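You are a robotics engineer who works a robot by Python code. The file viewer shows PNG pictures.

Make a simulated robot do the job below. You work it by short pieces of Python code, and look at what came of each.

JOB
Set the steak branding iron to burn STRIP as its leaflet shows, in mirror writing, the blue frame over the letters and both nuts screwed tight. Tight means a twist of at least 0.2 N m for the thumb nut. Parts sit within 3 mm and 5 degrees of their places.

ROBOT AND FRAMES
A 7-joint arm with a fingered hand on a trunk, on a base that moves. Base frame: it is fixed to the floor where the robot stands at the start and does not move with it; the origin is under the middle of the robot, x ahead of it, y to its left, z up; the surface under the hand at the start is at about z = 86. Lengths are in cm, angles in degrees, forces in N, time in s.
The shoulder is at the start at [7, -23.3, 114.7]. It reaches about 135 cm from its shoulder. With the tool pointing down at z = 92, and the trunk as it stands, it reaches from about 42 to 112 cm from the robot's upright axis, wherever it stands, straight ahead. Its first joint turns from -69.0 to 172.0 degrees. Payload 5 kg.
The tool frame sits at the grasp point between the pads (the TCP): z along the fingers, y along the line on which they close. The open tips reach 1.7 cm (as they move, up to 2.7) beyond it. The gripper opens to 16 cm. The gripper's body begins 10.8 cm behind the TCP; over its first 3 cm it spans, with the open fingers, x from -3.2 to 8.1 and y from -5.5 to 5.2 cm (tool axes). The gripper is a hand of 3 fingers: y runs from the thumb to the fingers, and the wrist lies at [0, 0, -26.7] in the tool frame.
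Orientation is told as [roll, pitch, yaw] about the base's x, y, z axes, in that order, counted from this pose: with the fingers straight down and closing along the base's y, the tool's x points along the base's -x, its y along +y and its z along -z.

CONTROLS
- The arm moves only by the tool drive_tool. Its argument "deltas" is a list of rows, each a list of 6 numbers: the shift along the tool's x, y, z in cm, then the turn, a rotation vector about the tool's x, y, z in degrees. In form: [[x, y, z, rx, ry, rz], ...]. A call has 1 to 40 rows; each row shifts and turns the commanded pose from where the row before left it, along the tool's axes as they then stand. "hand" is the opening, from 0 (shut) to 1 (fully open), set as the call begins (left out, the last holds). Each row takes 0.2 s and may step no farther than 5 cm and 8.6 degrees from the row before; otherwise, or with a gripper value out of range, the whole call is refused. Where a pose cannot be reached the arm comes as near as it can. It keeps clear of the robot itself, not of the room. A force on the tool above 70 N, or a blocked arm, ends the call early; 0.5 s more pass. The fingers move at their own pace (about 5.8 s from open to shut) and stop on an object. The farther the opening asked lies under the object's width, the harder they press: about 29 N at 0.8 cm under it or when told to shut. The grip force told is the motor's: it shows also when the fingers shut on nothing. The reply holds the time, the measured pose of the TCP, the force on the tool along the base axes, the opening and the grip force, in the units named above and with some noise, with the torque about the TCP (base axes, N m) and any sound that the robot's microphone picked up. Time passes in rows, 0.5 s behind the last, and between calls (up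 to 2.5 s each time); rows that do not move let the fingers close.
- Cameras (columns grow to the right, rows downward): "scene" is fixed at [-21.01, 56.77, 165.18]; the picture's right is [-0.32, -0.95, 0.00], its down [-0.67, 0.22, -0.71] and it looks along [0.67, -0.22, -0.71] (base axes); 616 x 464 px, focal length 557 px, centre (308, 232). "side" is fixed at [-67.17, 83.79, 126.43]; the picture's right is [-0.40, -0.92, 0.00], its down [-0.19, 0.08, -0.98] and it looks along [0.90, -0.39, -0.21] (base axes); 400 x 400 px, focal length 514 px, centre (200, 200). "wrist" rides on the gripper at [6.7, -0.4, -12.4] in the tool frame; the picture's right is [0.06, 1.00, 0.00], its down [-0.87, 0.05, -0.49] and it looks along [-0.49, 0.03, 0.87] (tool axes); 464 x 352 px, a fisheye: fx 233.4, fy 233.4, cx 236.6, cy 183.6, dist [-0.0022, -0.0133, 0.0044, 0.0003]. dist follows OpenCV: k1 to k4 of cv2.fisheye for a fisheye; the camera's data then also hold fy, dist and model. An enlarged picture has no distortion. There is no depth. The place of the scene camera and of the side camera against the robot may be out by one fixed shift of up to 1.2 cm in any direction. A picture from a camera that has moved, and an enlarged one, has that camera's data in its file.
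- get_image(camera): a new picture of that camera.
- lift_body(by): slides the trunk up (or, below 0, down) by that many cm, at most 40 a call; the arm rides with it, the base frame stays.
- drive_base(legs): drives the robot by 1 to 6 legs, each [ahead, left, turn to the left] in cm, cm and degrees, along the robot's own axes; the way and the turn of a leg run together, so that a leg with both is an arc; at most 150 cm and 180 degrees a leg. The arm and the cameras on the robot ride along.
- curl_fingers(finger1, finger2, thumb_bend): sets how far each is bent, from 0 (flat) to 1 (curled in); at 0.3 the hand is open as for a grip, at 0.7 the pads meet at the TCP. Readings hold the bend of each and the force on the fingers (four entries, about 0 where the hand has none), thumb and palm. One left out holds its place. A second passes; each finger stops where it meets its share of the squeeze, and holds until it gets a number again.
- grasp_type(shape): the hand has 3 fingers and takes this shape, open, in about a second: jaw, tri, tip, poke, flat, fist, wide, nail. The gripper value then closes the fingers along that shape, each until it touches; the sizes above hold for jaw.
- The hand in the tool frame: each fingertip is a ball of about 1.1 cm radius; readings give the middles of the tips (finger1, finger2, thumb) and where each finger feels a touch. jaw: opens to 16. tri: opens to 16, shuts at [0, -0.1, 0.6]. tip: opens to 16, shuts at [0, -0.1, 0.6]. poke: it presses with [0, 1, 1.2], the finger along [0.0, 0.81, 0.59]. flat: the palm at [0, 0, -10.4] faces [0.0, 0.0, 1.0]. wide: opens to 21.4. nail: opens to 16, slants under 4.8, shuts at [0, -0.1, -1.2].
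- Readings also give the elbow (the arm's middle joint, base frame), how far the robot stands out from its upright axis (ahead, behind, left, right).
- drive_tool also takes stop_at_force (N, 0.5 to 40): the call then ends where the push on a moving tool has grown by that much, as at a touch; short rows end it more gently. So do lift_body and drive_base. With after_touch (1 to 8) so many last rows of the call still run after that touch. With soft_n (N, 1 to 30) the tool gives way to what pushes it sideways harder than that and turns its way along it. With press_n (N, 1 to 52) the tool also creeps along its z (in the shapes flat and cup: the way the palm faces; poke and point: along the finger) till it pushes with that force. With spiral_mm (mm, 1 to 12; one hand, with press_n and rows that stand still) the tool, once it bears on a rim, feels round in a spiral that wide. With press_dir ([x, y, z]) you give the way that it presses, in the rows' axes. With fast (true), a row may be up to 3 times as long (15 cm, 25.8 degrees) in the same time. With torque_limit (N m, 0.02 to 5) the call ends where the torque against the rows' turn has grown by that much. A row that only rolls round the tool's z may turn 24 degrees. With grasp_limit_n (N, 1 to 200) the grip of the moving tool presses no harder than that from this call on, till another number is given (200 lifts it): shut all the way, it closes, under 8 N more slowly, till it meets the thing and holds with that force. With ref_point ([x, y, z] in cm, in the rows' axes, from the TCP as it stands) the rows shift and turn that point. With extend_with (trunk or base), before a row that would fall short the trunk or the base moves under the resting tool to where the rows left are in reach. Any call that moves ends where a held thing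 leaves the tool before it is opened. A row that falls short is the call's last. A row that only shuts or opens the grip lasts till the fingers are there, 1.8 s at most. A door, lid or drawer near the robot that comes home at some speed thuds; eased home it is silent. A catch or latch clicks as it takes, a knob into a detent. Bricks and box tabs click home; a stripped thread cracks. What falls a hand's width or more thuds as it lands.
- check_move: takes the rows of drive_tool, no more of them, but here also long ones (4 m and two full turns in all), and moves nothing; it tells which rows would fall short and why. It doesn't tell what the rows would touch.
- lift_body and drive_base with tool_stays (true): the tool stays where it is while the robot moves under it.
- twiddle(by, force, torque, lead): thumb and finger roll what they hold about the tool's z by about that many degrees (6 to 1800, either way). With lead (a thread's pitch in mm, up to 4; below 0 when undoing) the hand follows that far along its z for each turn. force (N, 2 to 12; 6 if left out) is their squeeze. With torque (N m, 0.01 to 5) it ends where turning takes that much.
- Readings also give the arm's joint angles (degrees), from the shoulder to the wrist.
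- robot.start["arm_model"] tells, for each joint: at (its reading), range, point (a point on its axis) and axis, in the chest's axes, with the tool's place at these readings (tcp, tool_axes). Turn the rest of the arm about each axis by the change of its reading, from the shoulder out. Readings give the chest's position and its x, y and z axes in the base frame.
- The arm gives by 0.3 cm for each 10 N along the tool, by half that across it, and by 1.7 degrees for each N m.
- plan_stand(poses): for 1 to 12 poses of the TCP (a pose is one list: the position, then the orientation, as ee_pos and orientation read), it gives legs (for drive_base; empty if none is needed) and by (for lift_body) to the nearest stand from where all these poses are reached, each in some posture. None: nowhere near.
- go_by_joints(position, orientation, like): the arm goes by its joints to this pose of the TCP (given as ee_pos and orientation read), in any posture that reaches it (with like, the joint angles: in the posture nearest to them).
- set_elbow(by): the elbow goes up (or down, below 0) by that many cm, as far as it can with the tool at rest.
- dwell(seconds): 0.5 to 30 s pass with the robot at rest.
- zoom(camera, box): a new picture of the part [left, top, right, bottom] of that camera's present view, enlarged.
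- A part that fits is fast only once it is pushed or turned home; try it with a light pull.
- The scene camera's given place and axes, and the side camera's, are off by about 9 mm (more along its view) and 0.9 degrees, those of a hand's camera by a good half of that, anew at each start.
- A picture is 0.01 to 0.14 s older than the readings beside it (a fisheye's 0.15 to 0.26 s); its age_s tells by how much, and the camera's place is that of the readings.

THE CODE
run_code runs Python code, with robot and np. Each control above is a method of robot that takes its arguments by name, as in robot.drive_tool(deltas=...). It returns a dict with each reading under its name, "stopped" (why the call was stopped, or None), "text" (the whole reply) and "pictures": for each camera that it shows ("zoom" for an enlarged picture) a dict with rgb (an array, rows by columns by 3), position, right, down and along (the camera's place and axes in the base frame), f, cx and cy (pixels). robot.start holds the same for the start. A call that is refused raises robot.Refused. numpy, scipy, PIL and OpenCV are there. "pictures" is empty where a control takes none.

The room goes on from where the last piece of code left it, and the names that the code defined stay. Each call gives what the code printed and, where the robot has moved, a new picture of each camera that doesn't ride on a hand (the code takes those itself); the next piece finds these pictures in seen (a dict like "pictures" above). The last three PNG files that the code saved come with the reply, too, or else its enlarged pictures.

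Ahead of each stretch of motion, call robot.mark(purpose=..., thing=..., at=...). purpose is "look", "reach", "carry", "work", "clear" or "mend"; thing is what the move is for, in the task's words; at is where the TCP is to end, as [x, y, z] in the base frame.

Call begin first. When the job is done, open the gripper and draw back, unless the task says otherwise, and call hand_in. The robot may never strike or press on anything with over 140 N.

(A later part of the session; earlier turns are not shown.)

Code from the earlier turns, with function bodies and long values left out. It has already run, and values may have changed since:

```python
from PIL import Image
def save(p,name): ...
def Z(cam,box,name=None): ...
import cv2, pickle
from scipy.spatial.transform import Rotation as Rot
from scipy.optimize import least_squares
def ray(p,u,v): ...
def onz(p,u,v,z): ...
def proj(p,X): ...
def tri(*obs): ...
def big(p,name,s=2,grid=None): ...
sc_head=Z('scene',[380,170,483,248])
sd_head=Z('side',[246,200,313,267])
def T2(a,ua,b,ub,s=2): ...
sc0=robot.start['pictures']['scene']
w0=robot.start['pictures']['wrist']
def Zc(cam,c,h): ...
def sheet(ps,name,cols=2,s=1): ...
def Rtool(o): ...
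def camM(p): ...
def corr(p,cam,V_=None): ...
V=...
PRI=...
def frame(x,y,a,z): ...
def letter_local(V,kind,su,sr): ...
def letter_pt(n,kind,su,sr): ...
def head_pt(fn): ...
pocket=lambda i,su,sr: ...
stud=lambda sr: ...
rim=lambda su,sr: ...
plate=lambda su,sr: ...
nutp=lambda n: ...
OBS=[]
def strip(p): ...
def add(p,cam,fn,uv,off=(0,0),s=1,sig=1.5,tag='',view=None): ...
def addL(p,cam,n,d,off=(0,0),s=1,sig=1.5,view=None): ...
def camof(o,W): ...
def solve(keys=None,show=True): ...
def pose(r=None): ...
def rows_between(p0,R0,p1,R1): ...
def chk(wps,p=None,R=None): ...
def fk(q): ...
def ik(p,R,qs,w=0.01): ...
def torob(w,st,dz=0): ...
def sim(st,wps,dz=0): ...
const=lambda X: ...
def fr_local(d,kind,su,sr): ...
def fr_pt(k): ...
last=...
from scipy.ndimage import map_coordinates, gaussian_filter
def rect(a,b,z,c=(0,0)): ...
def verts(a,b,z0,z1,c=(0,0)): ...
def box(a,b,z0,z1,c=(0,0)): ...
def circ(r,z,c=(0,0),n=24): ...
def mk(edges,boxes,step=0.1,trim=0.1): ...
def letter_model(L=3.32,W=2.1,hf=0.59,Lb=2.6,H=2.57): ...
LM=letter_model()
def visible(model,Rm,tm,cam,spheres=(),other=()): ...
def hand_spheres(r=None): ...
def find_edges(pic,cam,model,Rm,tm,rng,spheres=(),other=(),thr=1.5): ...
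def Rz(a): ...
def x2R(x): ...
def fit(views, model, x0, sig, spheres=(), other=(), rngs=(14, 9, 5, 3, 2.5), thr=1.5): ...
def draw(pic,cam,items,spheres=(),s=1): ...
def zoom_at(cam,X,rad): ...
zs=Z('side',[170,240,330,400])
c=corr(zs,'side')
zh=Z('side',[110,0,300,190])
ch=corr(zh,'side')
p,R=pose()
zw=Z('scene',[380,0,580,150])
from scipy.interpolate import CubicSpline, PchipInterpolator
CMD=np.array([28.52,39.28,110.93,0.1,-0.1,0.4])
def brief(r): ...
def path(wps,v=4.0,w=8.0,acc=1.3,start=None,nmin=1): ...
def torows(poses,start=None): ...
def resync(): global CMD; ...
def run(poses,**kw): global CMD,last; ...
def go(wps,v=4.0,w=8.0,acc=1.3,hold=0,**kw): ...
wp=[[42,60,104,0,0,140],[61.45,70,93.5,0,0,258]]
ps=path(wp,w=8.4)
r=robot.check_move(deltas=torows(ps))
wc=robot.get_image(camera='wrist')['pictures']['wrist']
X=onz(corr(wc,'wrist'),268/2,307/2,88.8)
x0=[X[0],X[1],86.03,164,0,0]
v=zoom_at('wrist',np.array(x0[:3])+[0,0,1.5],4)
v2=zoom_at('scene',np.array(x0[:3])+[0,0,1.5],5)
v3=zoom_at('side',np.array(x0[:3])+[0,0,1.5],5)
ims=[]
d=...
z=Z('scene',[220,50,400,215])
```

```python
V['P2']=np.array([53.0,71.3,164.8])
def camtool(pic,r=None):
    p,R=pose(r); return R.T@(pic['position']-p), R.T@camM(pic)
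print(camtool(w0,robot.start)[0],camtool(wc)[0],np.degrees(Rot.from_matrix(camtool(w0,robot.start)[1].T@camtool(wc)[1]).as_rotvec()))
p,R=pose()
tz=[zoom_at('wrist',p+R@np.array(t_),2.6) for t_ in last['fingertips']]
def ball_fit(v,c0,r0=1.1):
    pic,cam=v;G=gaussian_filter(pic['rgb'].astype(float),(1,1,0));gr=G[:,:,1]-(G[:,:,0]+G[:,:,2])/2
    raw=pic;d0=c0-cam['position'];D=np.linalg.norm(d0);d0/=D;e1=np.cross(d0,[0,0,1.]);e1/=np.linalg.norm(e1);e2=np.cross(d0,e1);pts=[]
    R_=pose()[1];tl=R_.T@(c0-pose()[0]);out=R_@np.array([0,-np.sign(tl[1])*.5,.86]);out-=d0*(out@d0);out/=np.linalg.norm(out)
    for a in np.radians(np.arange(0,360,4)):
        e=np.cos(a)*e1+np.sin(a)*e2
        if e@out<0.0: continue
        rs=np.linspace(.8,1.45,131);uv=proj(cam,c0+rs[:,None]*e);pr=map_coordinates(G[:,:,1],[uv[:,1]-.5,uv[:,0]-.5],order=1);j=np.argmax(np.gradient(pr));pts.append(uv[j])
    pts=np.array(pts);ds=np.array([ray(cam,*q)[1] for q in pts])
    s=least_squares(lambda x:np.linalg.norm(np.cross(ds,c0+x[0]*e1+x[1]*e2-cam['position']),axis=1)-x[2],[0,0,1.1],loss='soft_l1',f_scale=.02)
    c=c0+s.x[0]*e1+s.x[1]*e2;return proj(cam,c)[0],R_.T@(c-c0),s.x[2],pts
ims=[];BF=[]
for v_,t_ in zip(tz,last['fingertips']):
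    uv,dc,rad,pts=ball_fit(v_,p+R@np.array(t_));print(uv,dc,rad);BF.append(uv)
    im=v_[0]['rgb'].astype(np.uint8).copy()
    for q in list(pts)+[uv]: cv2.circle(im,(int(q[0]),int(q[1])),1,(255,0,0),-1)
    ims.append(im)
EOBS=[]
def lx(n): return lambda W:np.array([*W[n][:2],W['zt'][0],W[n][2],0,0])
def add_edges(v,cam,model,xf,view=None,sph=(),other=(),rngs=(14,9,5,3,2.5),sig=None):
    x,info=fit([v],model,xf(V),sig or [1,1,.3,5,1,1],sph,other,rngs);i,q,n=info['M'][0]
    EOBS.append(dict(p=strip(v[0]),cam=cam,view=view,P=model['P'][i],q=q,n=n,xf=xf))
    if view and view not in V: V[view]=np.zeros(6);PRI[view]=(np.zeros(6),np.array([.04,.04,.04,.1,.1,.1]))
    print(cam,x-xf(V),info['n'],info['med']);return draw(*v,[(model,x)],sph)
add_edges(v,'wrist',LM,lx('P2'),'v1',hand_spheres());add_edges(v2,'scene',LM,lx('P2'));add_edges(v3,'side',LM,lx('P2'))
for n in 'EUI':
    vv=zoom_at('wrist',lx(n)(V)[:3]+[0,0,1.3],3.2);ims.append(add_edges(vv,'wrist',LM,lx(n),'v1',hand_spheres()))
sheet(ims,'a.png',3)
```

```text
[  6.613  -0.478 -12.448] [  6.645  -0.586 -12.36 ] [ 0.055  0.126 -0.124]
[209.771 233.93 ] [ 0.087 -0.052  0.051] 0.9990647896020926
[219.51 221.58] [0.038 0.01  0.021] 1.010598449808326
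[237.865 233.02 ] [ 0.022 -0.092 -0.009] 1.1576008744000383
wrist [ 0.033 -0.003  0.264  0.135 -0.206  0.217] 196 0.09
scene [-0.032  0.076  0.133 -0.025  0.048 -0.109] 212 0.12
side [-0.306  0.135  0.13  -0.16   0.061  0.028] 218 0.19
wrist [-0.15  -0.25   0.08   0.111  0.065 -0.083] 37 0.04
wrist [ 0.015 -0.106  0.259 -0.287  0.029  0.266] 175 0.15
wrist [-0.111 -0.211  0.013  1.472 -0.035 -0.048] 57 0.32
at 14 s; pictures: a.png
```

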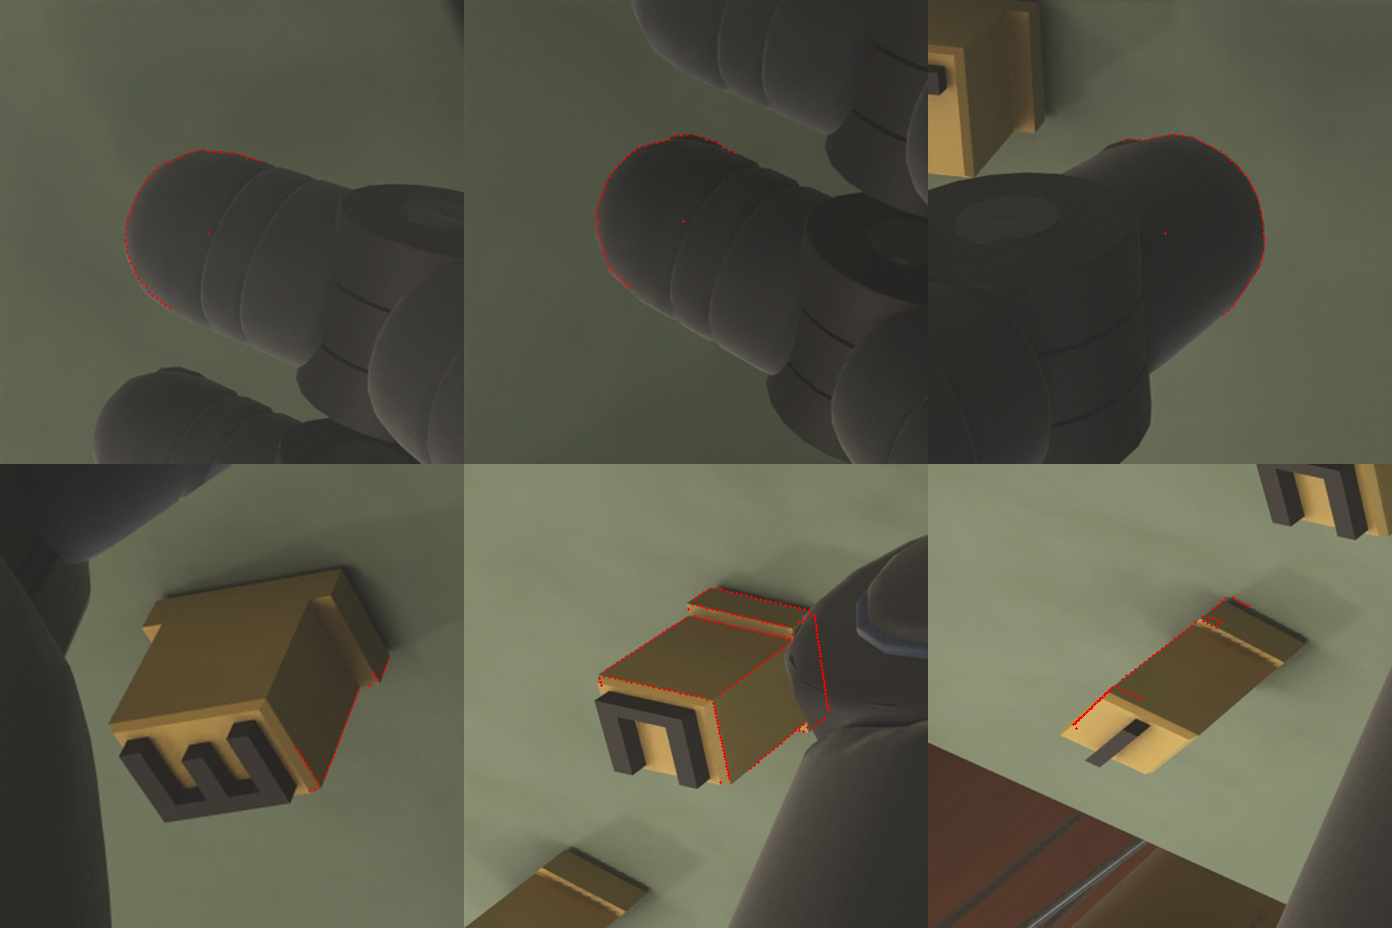

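```python
def hand_spheres(r=None):
    r=r or last;p,R=pose(r);S=[]
    for j,t_ in enumerate(r['fingertips']):
        a=np.radians(np.interp(abs(t_[1]),[1.1,3.2,9],[50,36,-5]))
        for h in np.arange(0,7,.5): S.append((p+R@(np.array(t_)+[0,np.sign(t_[1])*h*np.sin(a)*(1 if h<3.1 else .85),-h*np.cos(a)]),(1.1 if j<2 else 1.25) if h<1.9 else 1.75))
    return S
EOBS[:]=EOBS[:3]
ims=[]
for n in 'EI':
    vv=zoom_at('wrist',lx(n)(V)[:3]+[0,0,1.3],3.2);ims.append(add_edges(vv,'wrist',LM,lx(n),'v1'))
for v_,t_,uv in zip(tz,([1.5,3.17,.6],[-1.5,3.17,.6],[0,-3.3,.5]),BF): add(v_[0],'wrist',const(p+R@np.array(t_)),uv,sig=6,tag='wtip')
def solve(keys=None,show=True):
    keys=keys or list(V); sz=[len(V[k]) for k in keys]; ix=np.cumsum([0]+sz)
    def un(x):
        W=dict(V)
        for k,a,b in zip(keys,ix[:-1],ix[1:]): W[k]=x[a:b]
        return W
    def res(x):
        W=un(x); r=[]; cache={}
        for o in OBS:
            key=(o['cam'],o['view'],tuple(o['p']['position']),o['p']['cx'],o['p']['cy'],o['p']['f'])
            if key not in cache: cache[key]=camof(o,W)
            r.append((proj(cache[key],o['fn'](W))[0]-o['uv'])/o['sig'])
        for o in EOBS:
            y=o['xf'](W); r.append(((proj(camof(o,W),o['P']@x2R(y).T+y[:3])-o['q'])*o['n']).sum(1)/3)
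        for k,(m,s) in PRI.items():
            if k in keys: r.append((W[k]-m)/s)
        return np.concatenate(r)
    s=least_squares(res,np.concatenate([V[k] for k in keys]),loss='soft_l1',f_scale=1.5,max_nfev=12)
    V.update(un(s.x)); C=np.linalg.pinv(s.jac.T@s.jac); sd=un(np.sqrt(np.diag(C)))
    r=s.fun[:2*len(OBS)].reshape(-1,2)
    if show:
        for k in keys: print(k,V[k],'+-',sd[k])
    print('rms',np.sqrt((r**2).mean()),[(OBS[i]['tag'],r[i].round(1).tolist()) for i in np.argsort(-np.linalg.norm(r,axis=1))[:5]])
solve()
sheet(ims,'a.png')
CT=[camtool(w0,robot.start),camtool(wc)]
```

```text
wrist [-0.029 -0.044  0.253  0.098 -0.177  0.078] 211 0.19
wrist [ 0.059 -0.144  0.256  0.992 -0.493 -0.273] 231 0.33
c_scene [ 0.738  0.391 -0.735 -0.225 -0.254 -0.003] +- [0.146 0.121 0.137 0.077 0.091 0.077]
c_side [ 0.093 -0.746 -0.237 -0.27   0.825 -0.056] +- [0.203 0.08  0.16  0.036 0.1   0.036]
c_wrist [ 0.043 -0.038  0.579  0.603  0.069  0.259] +- [0.048 0.047 0.065 0.113 0.097 0.112]
zt [86.179] +- [0.058]
ld [3.307 2.1   0.589 2.588 2.559] +- [0.009 0.006 0.008 0.01  0.008]
P [ 61.437  69.825 163.863] +- [0.063 0.057 0.33 ]
T [43.934 66.809 29.912] +- [0.054 0.046 0.306]
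R [ 32.156  52.032 121.896] +- [0.049 0.043 0.226]
I [24.897 57.277 27.556] +- [0.054 0.052 0.195]
S [ 57.09    4.41  -58.237] +- [0.121 0.088 0.545]
U [  35.433   64.167 -117.711] +- [0.053 0.047 0.284]
E [48.033 56.855  3.807] +- [0.049 0.042 0.225]
head [47.427  7.731 24.84   3.237] +- [0.11  0.085 0.121 0.05 ]
hd [ 3.389  2.215  2.493  9.365  1.962  4.322 13.468  4.318 21.8   -0.645] +- [0.015 0.017 0.008 0.033 0.022 0.03  0.05  0.031 0.063 0.02 ]
nutA [31.099 25.872] +- [0.073 0.059]
nutB [58.049 -7.013] +- [0.147 0.119]
nh [1.258] +- [0.046]
v0 [ 0.    -0.003  0.01   0.013  0.017 -0.04 ] +- [0.037 0.036 0.036 0.082 0.078 0.081]
fr [ 68.165 -13.356  24.857   1.501] +- [0.187 0.147 0.125 0.074]
fd [ 4.143 21.42   2.719 12.252  9.342  0.906  0.451] +- [0.023 0.073 0.032 0.057 0.034 0.02  0.02 ]
P2 [ 53.049  71.229 164.633] +- [0.058 0.051 0.202]
v1 [-0.013  0.014  0.005  0.001 -0.029  0.073] +- [0.04  0.04  0.035 0.085 0.085 0.082]
rms 0.5424581003477895 [('srimB', [0.0, -2.2]), ('srimC', [0.6, -2.0]), ('sideRb--', [-0.2, 2.0]), ('drimD', [-2.0, -0.1]), ('sceneEb--', [-0.6, 1.5])]
at 14 s; pictures: a.png
```

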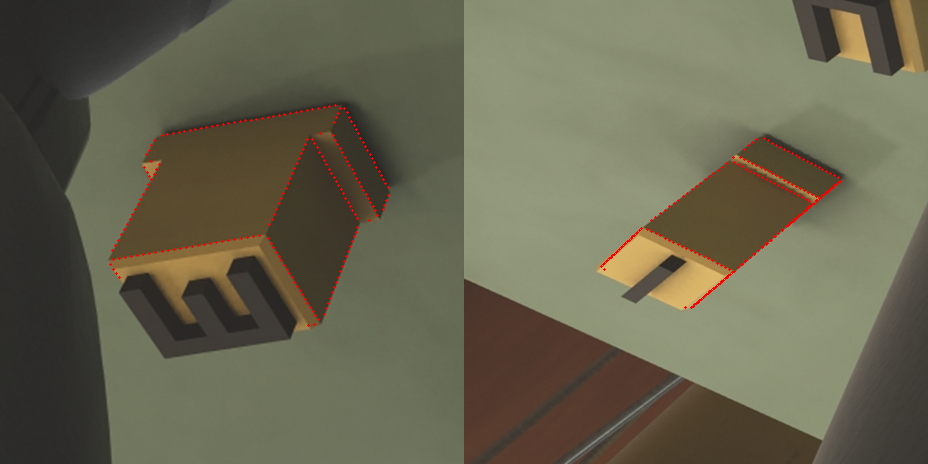

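```python
ZT=float(V['zt'][0])
def cpose(pic=None,log=False):
    # tool pose from the hand camera's reported place
    pic=pic or robot.get_image(camera='wrist')['pictures']['wrist']
    if log: CT.append(camtool(pic))
    t=np.mean([c[0] for c in CT],0);Rm=Rot.from_matrix([c[1] for c in CT]).mean().as_matrix()
    R=camM(pic)@Rm.T;return pic['position']-R@t,R
def eul(R): return Rot.from_matrix(R@np.diag([-1.,1,-1])).as_euler('xyz',degrees=True)
resync()
robot.mark(purpose='reach',thing='letter P',at=[53.05,71.23,88.8])
go([[53.3,71.2,92.6,0,0,258.7],[53.05,71.23,91,0,0,258.7],[53.05,71.23,88.8,0,0,258.7]],v=2.2,acc=.7)
pc,Rc=cpose(log=True);print(pc,eul(Rc),CT[-1][0])
x0=lx('P2')(V)
v=zoom_at('wrist',x0[:3]+[0,0,1.5],4.8)
x,info=fit([v],LM,x0,[1,1,.3,10,.3,.3],hand_spheres(),rngs=(20,14,9,5,3,2.5)); print(x,info['n'],info['med'],info['sd'],'in tool',Rc.T@(x[:3]-pc))
sheet([draw(*v,[(LM,x)],hand_spheres(),2)],'a.png',1)
```

```text
stop: None | t 15.7 pos [52.86, 71.14, 88.71] ori [0.0, -0.1, -101.3] F [-0.2, -0.2, 0.0] T [0.0, 0.0, -0.02] gap 4.54 grip 0.1 ff [0.0, 0.0, 0.1, 0.0, 0.0, 0.1] 
  tips [[1.45, 3.18, 0.61], [-1.51, 3.14, 0.6], [-0.01, -3.3, 0.45]] q [118.4, -11.9, -132.8, 66.6, -53.4, 43.6, -148.6] cmd [ 53.05  71.23  88.8    0.     0.   258.7 ]
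   {"joints allow a turn about the tool's z of": [340.0, -30.0]}
[52.893 71.177 88.726] [  -0.057   -0.023 -101.45 ] [  6.67   -0.45  -12.442]
[ 52.944  71.26   85.68  164.671   0.067   0.001] 164 0.28 [0.015 0.035 0.092 0.512 0.253 0.262] in tool [0.093 0.037 3.046]
at 16 s; pictures: scene, side, a.png
```

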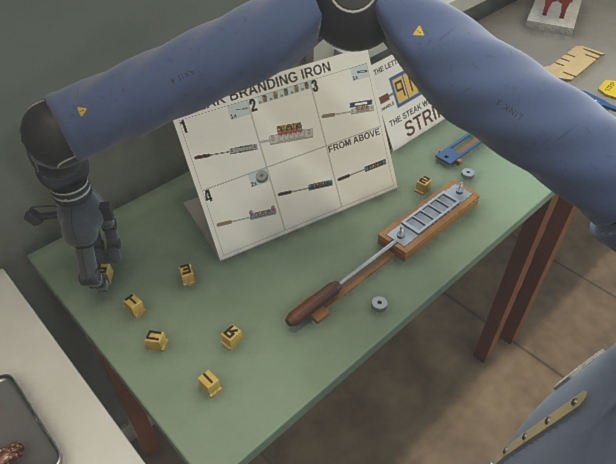

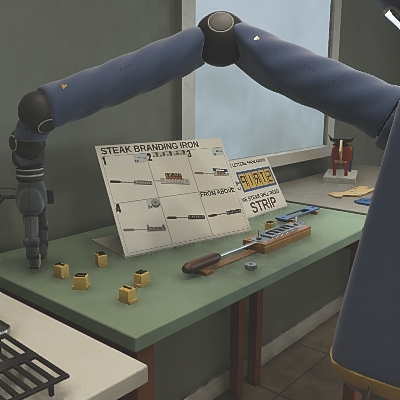

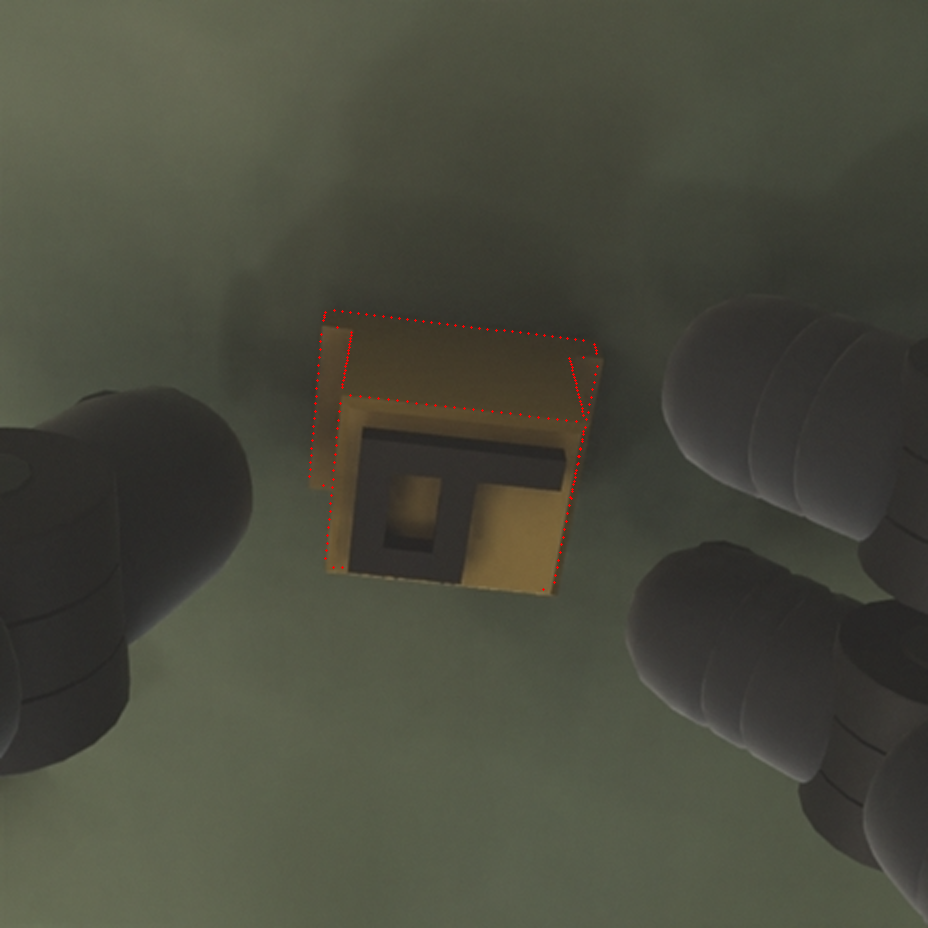

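```python
def letter_model(L=3.3,W=2.1,hf=0.6,Lb=2.6,H=2.56,ch=.14):
    E=rect(L,W,0)+rect(Lb,W,H)+verts(L,W,0,hf)+verts(Lb,W,hf,H)+rect(Lb-2*ch,W-2*ch,H+ch)
    for s in(1,-1):
        E+=[((s*L/2,-W/2,hf),(s*L/2,W/2,hf)),((s*Lb/2,-W/2,hf),(s*Lb/2,W/2,hf))]+[((s*L/2,t*W/2,hf),(s*Lb/2,t*W/2,hf)) for t in(1,-1)]
    return mk(E,[box(L,W,0,hf),box(Lb,W,0,H),box(Lb-2*ch,W-2*ch,0,H+ch),box(2.1,1.62,0,3.0)])
LM=letter_model()
def bright(im,g=.6): return (255*(np.clip(im/ max(1,np.percentile(im,99.5)),0,1))**g).astype(np.uint8)
for sz in (.001,.3):
    x,info=fit([v],LM,x0,[1,1,sz,10,.3,.3],hand_spheres(),rngs=(9,5,3,2.5),thr=.7); print(x,info['n'],info['med'],info['sd'],'in tool',Rc.T@(x[:3]-pc));x0=x
b=dict(v[0]);b['rgb']=bright(v[0]['rgb'],.9)
sheet([draw(b,v[1],[(LM,x)],hand_spheres(),4)[500:1300,550:1350],draw(b,v[1],[],(),4)[500:1300,550:1350]],'a.png',2)
v2=zoom_at('scene',x0[:3]+[0,0,1.5],5);v3=zoom_at('side',x0[:3]+[0,0,1.5],5);save(v3[0],'b.png')
```

```text
[ 52.98   71.331  86.179 164.83    0.001  -0.015] 193 0.45 [0.011 0.018 0.001 0.595 0.285 0.251] in tool [0.169 0.057 2.546]
[ 52.976  71.315  86.136 164.884   0.026   0.003] 192 0.42 [0.012 0.031 0.066 0.582 0.288 0.251] in tool [0.153 0.056 2.589]
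at 16 s; pictures: a.png, b.png
```

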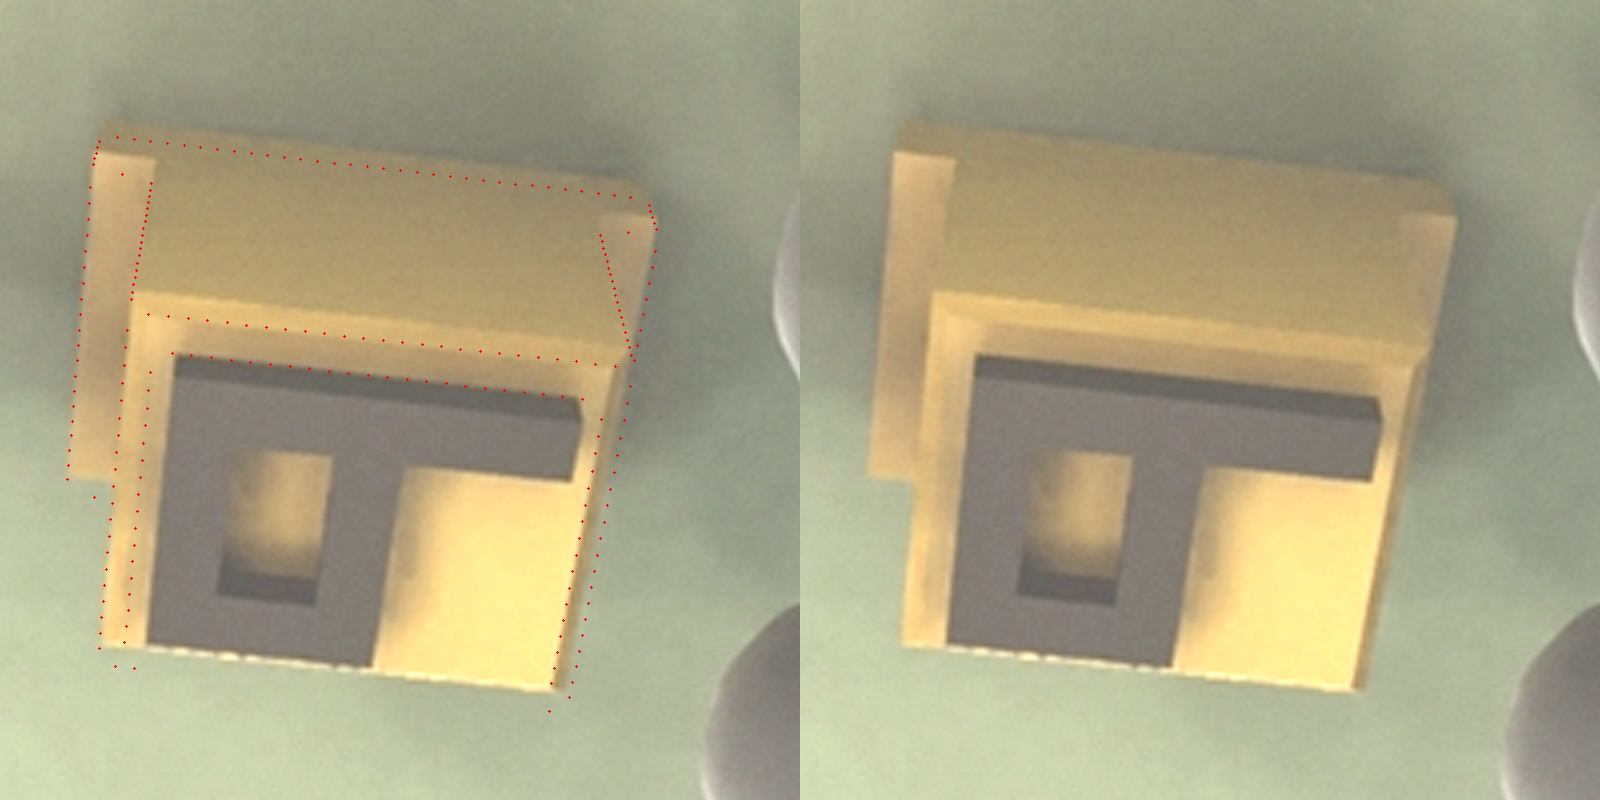

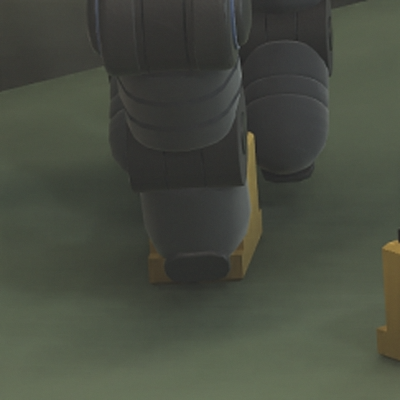

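```python
def lloc(k):
    su=1 if k[1]=='+' else -1;sr=1 if k[2]=='+' else -1
    return np.array({'b':(su*1.3,-sr*1.05,2.56),'t':(su*1.65,-sr*1.05,.6),'f':(su*1.65,-sr*1.05,0),'i':(su*1.3,-sr*1.05,.6)}[k[0]])
def pnp(cam,pts,uvs,x0,sig):
    x0=np.array(x0,float)
    s=least_squares(lambda x:np.r_[(proj(cam,np.array(pts)@x2R(x).T+x[:3])-uvs).ravel(),(x-x0)/sig],x0);return s.x,np.abs(s.fun[:-6]).mean()
d={'b++':(933,291),'b-+':(1432,344),'t++':(894,151),'t-+':(1457,217),'i++':(956,158),'i-+':(1403,212),'f++':(900,120),'f-+':(1446,184),'t+-':(868,474),'b+-':(903,645),'b--':(1364,692)}
uvs=(np.array(list(d.values()))-[800,0]+[550,500])/4
for sg in ([1,1,.001,10,.01,.01],[1,1,1,10,3,3]):
    x,e=pnp(v[1],[lloc(k) for k in d],uvs,lx('P2')(V),sg);print(x,e,Rc.T@(x[:3]-pc))
def score(views,model,x,masks):
    tot=0
    for (pic,cam),m in zip(views,masks):
        if not m.any(): continue
        if '_gx' not in pic:
            G=gaussian_filter(np.asarray(pic['rgb']).astype(float),(1.3,1.3,0));pic['_gy'],pic['_gx']=np.gradient(G,axis=(0,1))
        Rm=x2R(x);X=model['P'][m]@Rm.T+x[:3];uv=proj(cam,X);t=proj(cam,X+0.01*model['T'][m]@Rm.T)-uv;t/=np.linalg.norm(t,axis=1)[:,None]+1e-12
        h,w=pic['_gx'].shape[:2];i=np.clip(uv[:,1].astype(int),0,h-1);j=np.clip(uv[:,0].astype(int),0,w-1)
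        gn=np.linalg.norm(-t[:,1:2]*pic['_gx'][i,j]+t[:,0:1]*pic['_gy'][i,j],axis=1);gt=np.linalg.norm(t[:,0:1]*pic['_gx'][i,j]+t[:,1:2]*pic['_gy'][i,j],axis=1)
        tot+=np.sqrt(np.clip(gn-2*gt,0,9)).sum()
    return tot
def gfit(views,model,x0,sig,spheres=(),other=(),span=.4,step=.04,yaws=(0,),thr=.7):
    x0=np.array(x0,float);masks=[]
    for pic,cam in views:
        uv=proj(cam,model['P']@x2R(x0).T+x0[:3]);h,w=pic['rgb'].shape[:2]
        masks.append(visible(model,x2R(x0),x0[:3],cam['position'],spheres,other)&(uv[:,0]>8)&(uv[:,0]<w-8)&(uv[:,1]>8)&(uv[:,1]<h-8))
    g=np.arange(-span,span+1e-6,step)
    best=max(((score(views,model,x0+[a,b,0,c,0,0],masks),a,b,c) for a in g for b in g for c in yaws))
    return fit(views,model,x0+[best[1],best[2],0,best[3],0,0],sig,spheres,other,rngs=(4,3,3,2.5,2),thr=thr)
for sg in ([1,1,.001,10,.01,.01],[1,1,1,10,3,3]):
    x,info=gfit([v],LM,lx('P2')(V),sg,hand_spheres());print(x,info['n'],info['med'],info['sd'],Rc.T@(x[:3]-pc))
for t_ in ([1.5,3.17,.6],[-1.5,3.17,.6],[0,-3.3,.5]):
    print(ball_fit(v,pc+Rc@np.array(t_))[:3])
```

```text
[ 53.     71.448  86.179 164.846  -0.      0.   ] 0.7336374232894656 [0.288 0.054 2.546]
[ 52.988  71.377  86.011 164.802  -0.027   0.104] 0.39636525654038285 [0.216 0.056 2.714]
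[ 53.005  71.436  86.179 164.785  -0.      0.   ] 206 0.57 [0.008 0.01  0.001 0.503 0.01  0.01 ] [0.277 0.061 2.546]
[ 52.981  71.367  86.002 164.688  -0.154   0.208] 207 0.23 [0.015 0.025 0.064 0.475 0.42  0.429] [0.205 0.051 2.723]
(array([380.165, 195.619]), array([-0.033,  0.05 , -0.027]), np.float64(0.9634583177180107))
(array([357.257, 313.337]), array([-0.001,  0.045, -0.013]), np.float64(0.9868839033989666))
(array([ 72.869, 246.061]), array([-0.046,  0.004, -0.022]), np.float64(1.1500901260651202))
at 16 s; pictures: none, as the robot has not moved
```

```python
def sync():
    global CMD
    pc,Rc=cpose(log=True);o=eul(Rc);o[2]+=360*np.round((CMD[5]-o[2])/360);o2=np.array(last['orientation']);o2[2]+=360*np.round((CMD[5]-o2[2])/360)
    CMD=(np.r_[pc,o]+np.r_[last['ee_pos'],o2])/2;return pc,Rc
t=CMD.copy();t[:3]+=Rc@[0.27,0.03,0]
run([t]*8,hand=0,grasp_limit_n=7)
def inhand(xg,name='a.png',span=.3,yaws=(-4,-2,0,2,4),sig=[1,1,1,10,3,3],rad=4.0):
    global pc,Rc,v
    pc,Rc=cpose(log=True);v=zoom_at('wrist',np.array(xg[:3])+[0,0,1.5],rad)
    x,info=gfit([v],LM,xg,sig,hand_spheres(),span=span,yaws=yaws)
    rel=(Rc.T@(x[:3]-pc),Rc.T@x2R(x))
    print('tool',pc,eul(Rc),'\nletter',x,info['n'],info['med'],info['sd'],'in tool',rel[0],'yaw diff',(eul(Rc)[2]-x[3])%180-90)
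    b=dict(v[0]);b['rgb']=bright(v[0]['rgb'],.9);sheet([draw(b,v[1],[(LM,x)],hand_spheres(),2)],name,1);return x,rel
x,rel=inhand(x)
```

```text
stop: None | t 17.4 pos [53.03, 71.38, 88.74] ori [0.0, 0.0, -101.3] F [0.1, 0.3, 0.5] T [-0.01, -0.02, 0.01] gap 1.99 grip 6.7 ff [2.5, 3.6, 0.0, 0.0, 6.0, 0.0] 
  tips [[1.51, 2.14, 0.6], [-1.51, 2.18, 0.76], [0.0, -2.07, 0.52]] q [118.2, -12.2, -133.0, 66.1, -53.4, 43.8, -148.8] cmd [ 53.13  71.49  88.8    0.     0.   258.7 ]
   {'mean force': [-0.1, 0.13, 0.1], 'touch': [[0.87, 1.45, 0.67], [-1.25, 1.3, 0.66], [-0.12, -1.14, 0.46]], "joints allow a turn about the tool's z of": [340.0, -30.0]}
tool [53.058 71.429 88.673] [   0.005    0.02  -101.421] 
letter [ 53.146  71.307  86.028 164.214  -0.042   0.441] 137 0.2 [0.025 0.03  0.079 0.545 0.419 0.621] in tool [-0.103  0.11   2.645] yaw diff 4.364706597728116
at 17 s; pictures: scene, side, a.png
```

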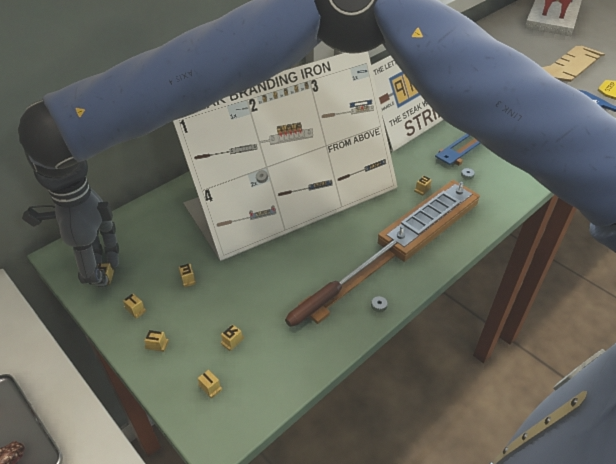

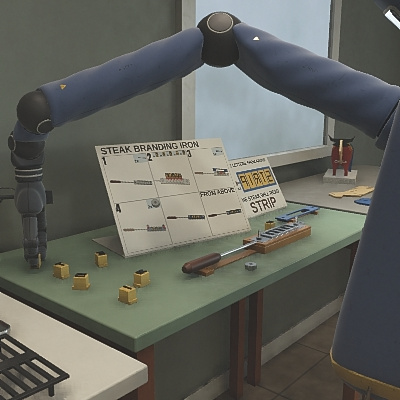

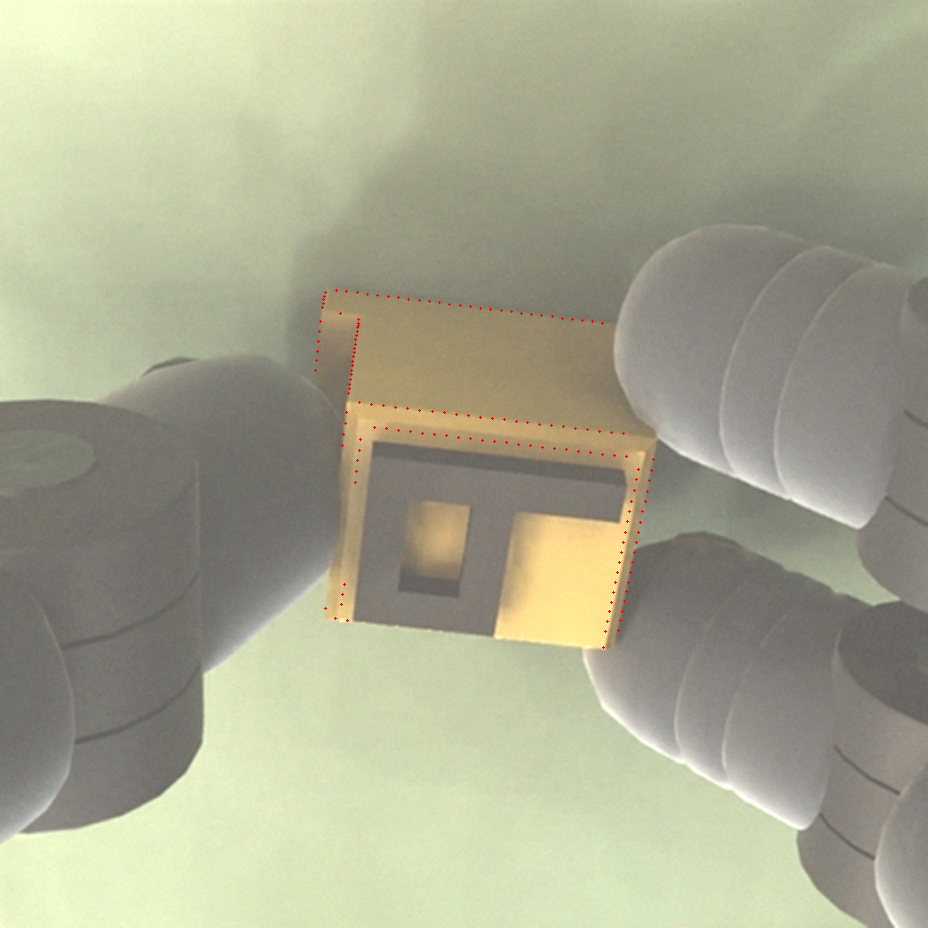

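```python
LM=letter_model(ch=.1,H=2.58)
def head_model():
    E=rect(4.3,13.45,0);B=[box(4.3,21.8,-1.3,-.62),box(.45,13.45,-.62,0,(1.925,0)),box(.45,13.45,-.62,0,(-1.925,0)),box(4.3,.62,-.62,0,(0,6.41)),box(4.3,.62,-.62,0,(0,-6.41))]
    for i in range(5): E+=rect(3.4,2.2,0,(0,(2-i)*2.5))
    for i in range(4): B.append(box(3.4,.3,-.62,0,(0,(1.5-i)*2.5)))
    for s in(1,-1): B.append(box(.75,.75,0,1.95,(0,s*9.4)));B.append(box(1.5,1.5,-.62,0.05,(0,s*9.4)))
    return mk(E,B,step=.15)
HM=head_model()
hx=lambda W:np.array([W['head'][0],W['head'][1],W['zt'][0]+W['head'][3],W['head'][2],0,0])
def pocket_x(i,h,dz=0):
    x=np.array(h,float);x[:3]=h[:3]+x2R(h)@[0,(2-i)*2.5,dz];return x
def tool_for(xobj,rel,near):
    R=x2R(xobj)@rel[1].T;p=xobj[:3]-R@rel[0];o=eul(R);o[2]+=360*np.round((near-o[2])/360);return np.r_[p,o]
tgt=tool_for(pocket_x(0,hx(V),0.7),rel,119);tgt[3:5]=0;print(tgt)
up=lambda t,dz:np.array(t)+[0,0,dz,0,0,0]
wp=[up(CMD,3.5),[49,63,96,0,0,240],[43,40,97.5,0,0,178],up(tgt,3.6)+[-.3,2,0,0,0,3],up(tgt,1.6),tgt]
ps=path(wp,v=4,acc=.9);print(len(ps));r=robot.check_move(deltas=torows(ps));print(r['text'])
if 'every row' in r['text']:
    robot.mark(purpose='carry',thing='letter P',at=[float(a) for a in up(tgt,-1.3)[:3]])
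    run(ps)
    pc,Rc=cpose()
    def obj_x(rel,pc,Rc):
        R=Rc@rel[1];yaw=np.degrees(np.arctan2(R[1,0],R[0,0]));tl=np.degrees(Rot.from_matrix(R@Rz(-yaw)).as_rotvec());return np.r_[pc+Rc@rel[0],yaw,tl[:2]]
    x,rel=inhand(obj_x(rel,pc,Rc),span=.12)
    vh=zoom_at('wrist',pocket_x(1.6,hx(V))[:3],7.5)
    xh,info=gfit([vh],HM,hx(V),[1,1,1,5,.2,.2],hand_spheres(),[(LM,x2R(x),x[:3])],span=.4,step=.05,yaws=(-.5,0,.5));print(xh,hx(V),info['n'],info['med'],info['sd'])
    sheet([draw(*vh,[(LM,x),(HM,xh)],hand_spheres(),2.5)],'b.png',1)
```

```text
[ 45.487  12.248  92.76    0.      0.    119.205]
24
every row is in reach
fingertips at the last pose, as now bent (base frame): [[44.2, 9.9, 92.2], [42.7, 12.5, 92.1], [47.2, 13.3, 92.3]]
stop: None | t 23.2 pos [45.27, 12.16, 92.77] ori [-0.2, 0.0, 119.3] F [0.4, -0.3, -2.2] T [-0.01, -0.01, 0.0] gap 2.05 grip 7.4 ff [2.9, 4.7, 0.1, 0.1, 6.9, 0.0] 
  tips [[1.51, 2.14, 0.6], [-1.5, 2.11, 0.61], [0.0, -2.07, 0.52]] q [132.5, 51.8, -121.7, 136.3, -74.4, 19.3, -11.9] cmd [ 45.49  12.25  92.76   0.     0.   119.21]
   {'touch': [[0.78, 1.5, 0.67], [-1.26, 1.37, 0.6], [-0.13, -1.17, 0.51]], "joints allow a turn about the tool's z of": [180.0, -160.0]}
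tool [45.221 12.214 92.86 ] [ -0.161   0.075 119.374] 
letter [45.018 12.313 90.28  23.446  1.44   0.031] 181 0.12 [0.019 0.024 0.054 0.409 0.348 0.476] in tool [-0.19   0.136  2.58 ] yaw diff 5.928217573656795
[47.334  7.773 89.569 24.892 -0.013 -0.001] [47.427  7.731 89.416 24.84   0.     0.   ] 475 0.29 [0.01  0.011 0.038 0.147 0.193 0.197]
at 23 s; pictures: scene, side, a.png, b.png
```

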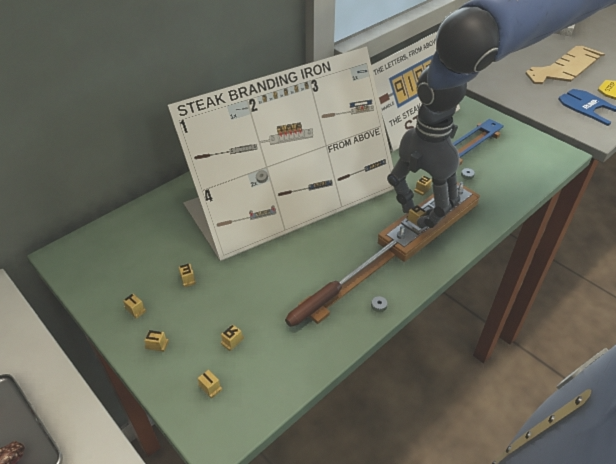

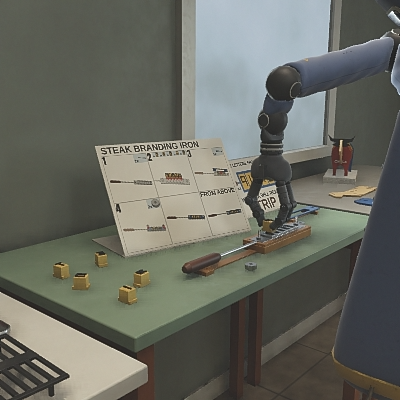

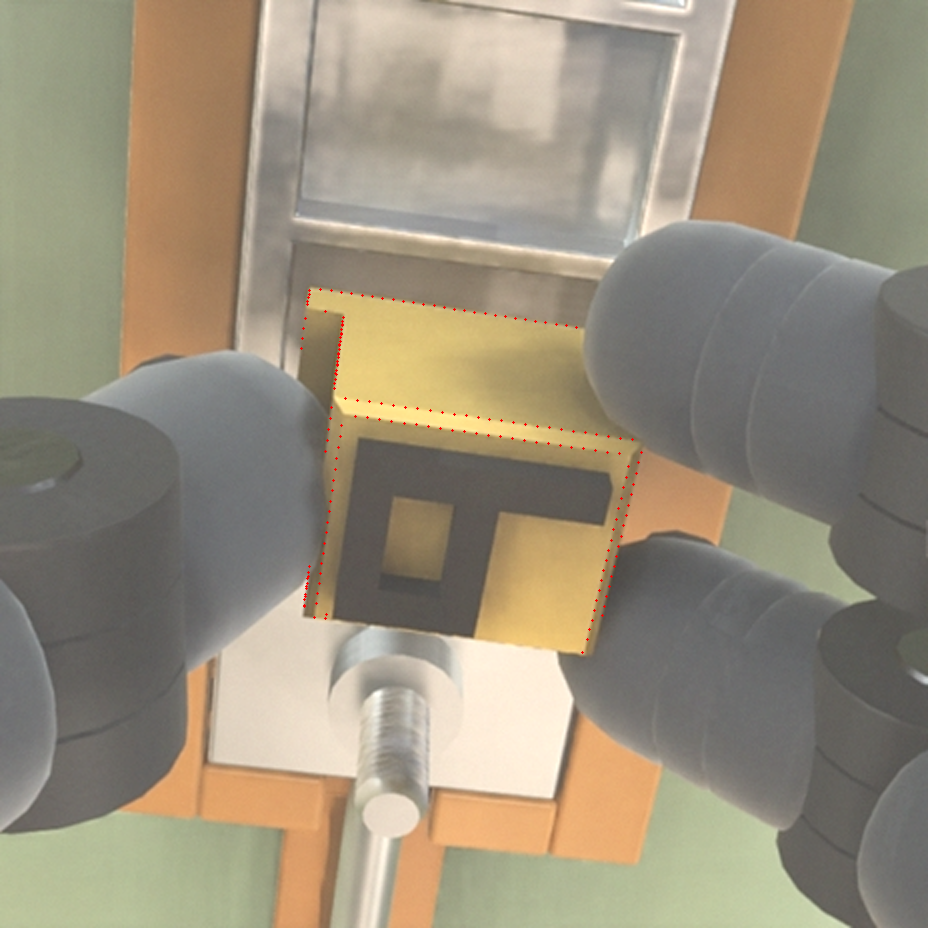

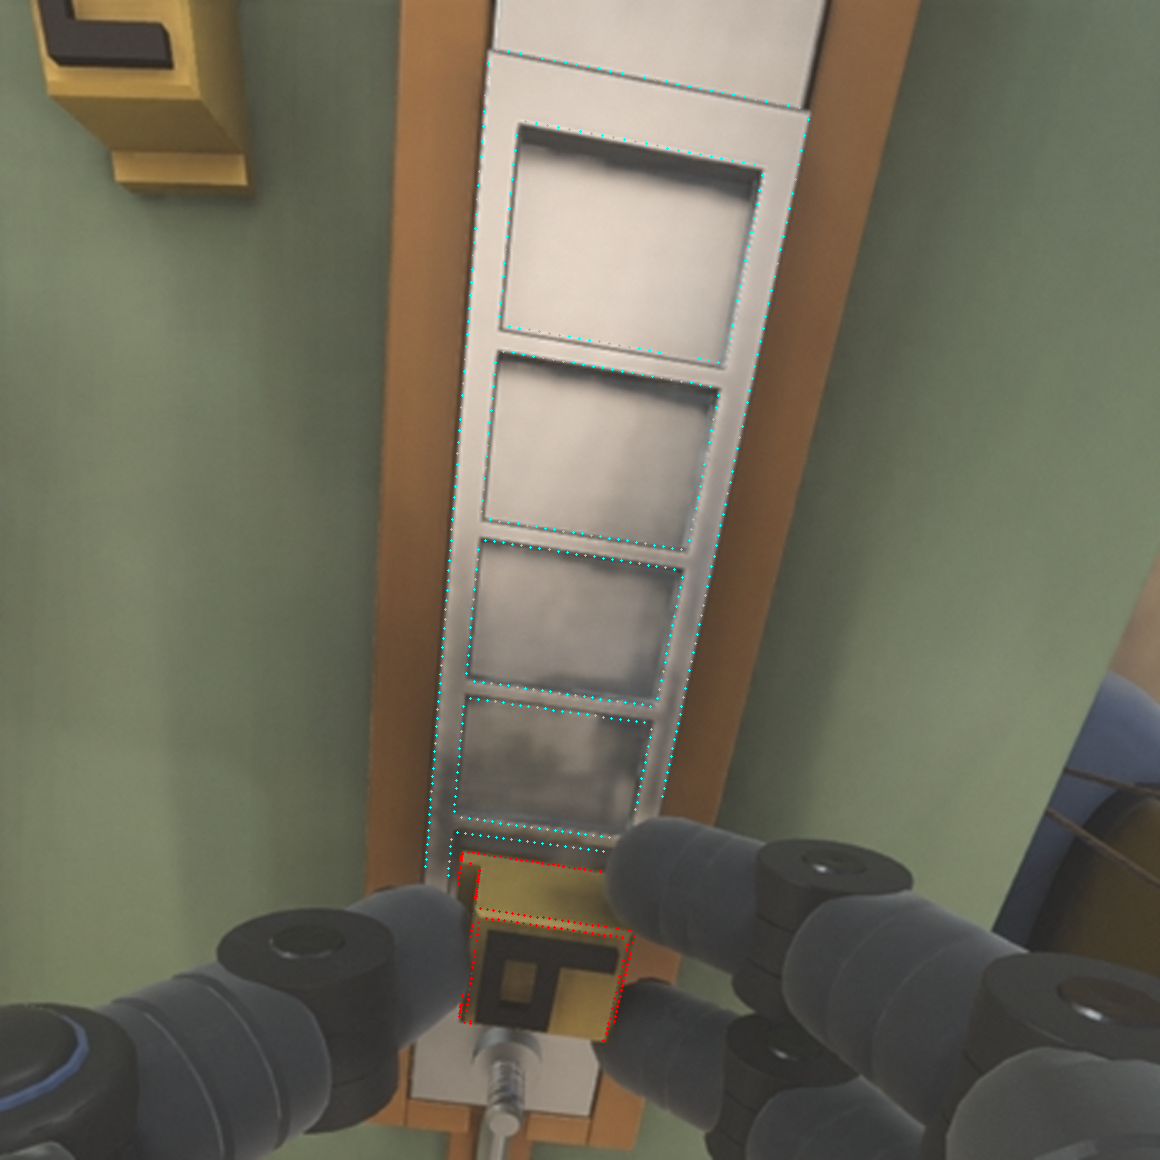

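```python
def move_cam(cam,xa,xb):
    # camera as it would be if the thing it sees at xa stood at xb
    Rr=x2R(xb)@x2R(xa).T;q=dict(cam);q['position']=Rr@(cam['position']-xa[:3])+xb[:3]
    for k in('right','down','along'): q[k]=Rr@cam[k]
    return q
HX={}
for n,pic in(('scene',sc_head),('side',sd_head)):
    HX[n],info=fit([(pic,corr(pic,n))],HM,hx(V),[.15,.15,.15,.1,.05,.05],rngs=(3,2.5,2));print(n,HX[n],info['n'],info['med'])
def fixed_views(X,xh,rad=6):
    out=[]
    for n in('scene','side'):
        z,c=zoom_at(n,X,rad);out.append((z,move_cam(c,HX[n],xh)))
    return out
def relto(x,xr):
    d=x2R(xr).T@(x[:3]-xr[:3]);tl=Rz(xr[3]).T@[x[4]-xr[4],x[5]-xr[5],0];return np.r_[d,(x[3]-xr[3]+90)%180-90,tl[:2]]
def hs(ims,name,h=700):
    Image.fromarray(np.hstack([cv2.resize(i,None,fx=h/i.shape[0],fy=h/i.shape[0],interpolation=cv2.INTER_CUBIC) for i in ims])).save(name)
fv=fixed_views(x[:3]+[0,0,.5],xh)
print('wrist only',relto(x,pocket_x(0,xh)))
x3,info=fit([v]+fv,LM,x,[1,1,1,10,3,3],hand_spheres(),[(HM,x2R(xh),xh[:3])],rngs=(5,4,3,2.5,2),thr=.7);print('all',relto(x3,pocket_x(0,xh)),info['n'],info['med'],info['sd'])
hs([draw(*f,[(LM,x3),(HM,xh)],hand_spheres(),2) for f in fv],'a.png')
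xh2,info=fit([v],HM,xh,[1,1,.01,.2,.01,.01],hand_spheres(),[(LM,x2R(x),x[:3])],rngs=(4,3,2.5));print(relto(xh2,xh),info['n'],info['med'])
```

```text
scene [47.404  7.769 89.443 24.84  -0.003 -0.005] 586 0.62
side [47.408  7.732 89.416 24.847 -0.009 -0.01 ] 563 0.62
wrist only [-0.19   0.093  0.712 -1.446  1.331 -0.583]
all [-0.19   0.076  0.738 -1.422  1.215 -0.555] 380 0.31 [0.014 0.013 0.009 0.322 0.287 0.339]
[-0.003  0.015  0.001 -0.013  0.     0.   ] 104 0.4
at 23 s; pictures: a.png
```

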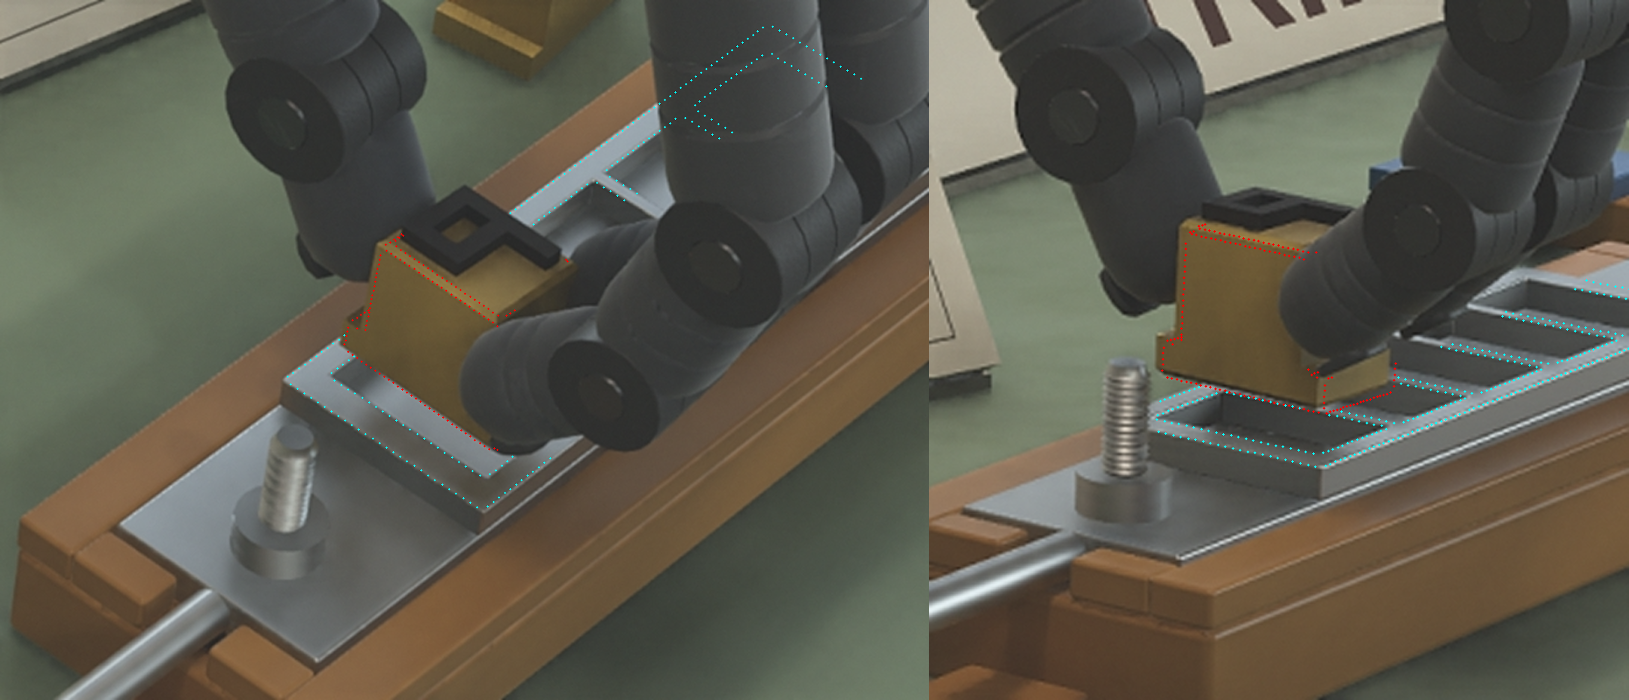

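```python
fv=fixed_views(x[:3]+[0,0,.5],xh,3.6)
def gfit_img(view,model,x0,spheres=(),other=(),span=.25,step=.025):
    pic,cam=view;uv=proj(cam,model['P']@x2R(x0).T+x0[:3]);h,w=pic['rgb'].shape[:2]
    m=[visible(model,x2R(x0),x0[:3],cam['position'],spheres,other)&(uv[:,0]>8)&(uv[:,0]<w-8)&(uv[:,1]>8)&(uv[:,1]<h-8)]
    g=np.arange(-span,span+1e-6,step)
    b=max((score([view],model,x0+np.r_[a*cam['right']+c*cam['down'],0,0,0],m),a,c) for a in g for c in g);return np.round(b[1:],3)
for f in fv+[v]: print('letter',gfit_img(f,LM,x3,hand_spheres()),'head',gfit_img(f,HM,xh,hand_spheres(),[(LM,x2R(x3),x3[:3])]))
hs([draw(*fv[0],[(LM,x3),(HM,xh)],hand_spheres(),2)],'a.png',928);hs([draw(*fv[1],[(LM,x3),(HM,xh)],hand_spheres(),3)],'b.png',1200)
```

```text
letter [-0.1   -0.075] head [-0. -0.]
letter [-0.1   -0.125] head [0.075 0.025]
letter [-0. -0.] head [ 0.025 -0.075]
at 23 s; pictures: a.png, b.png
```

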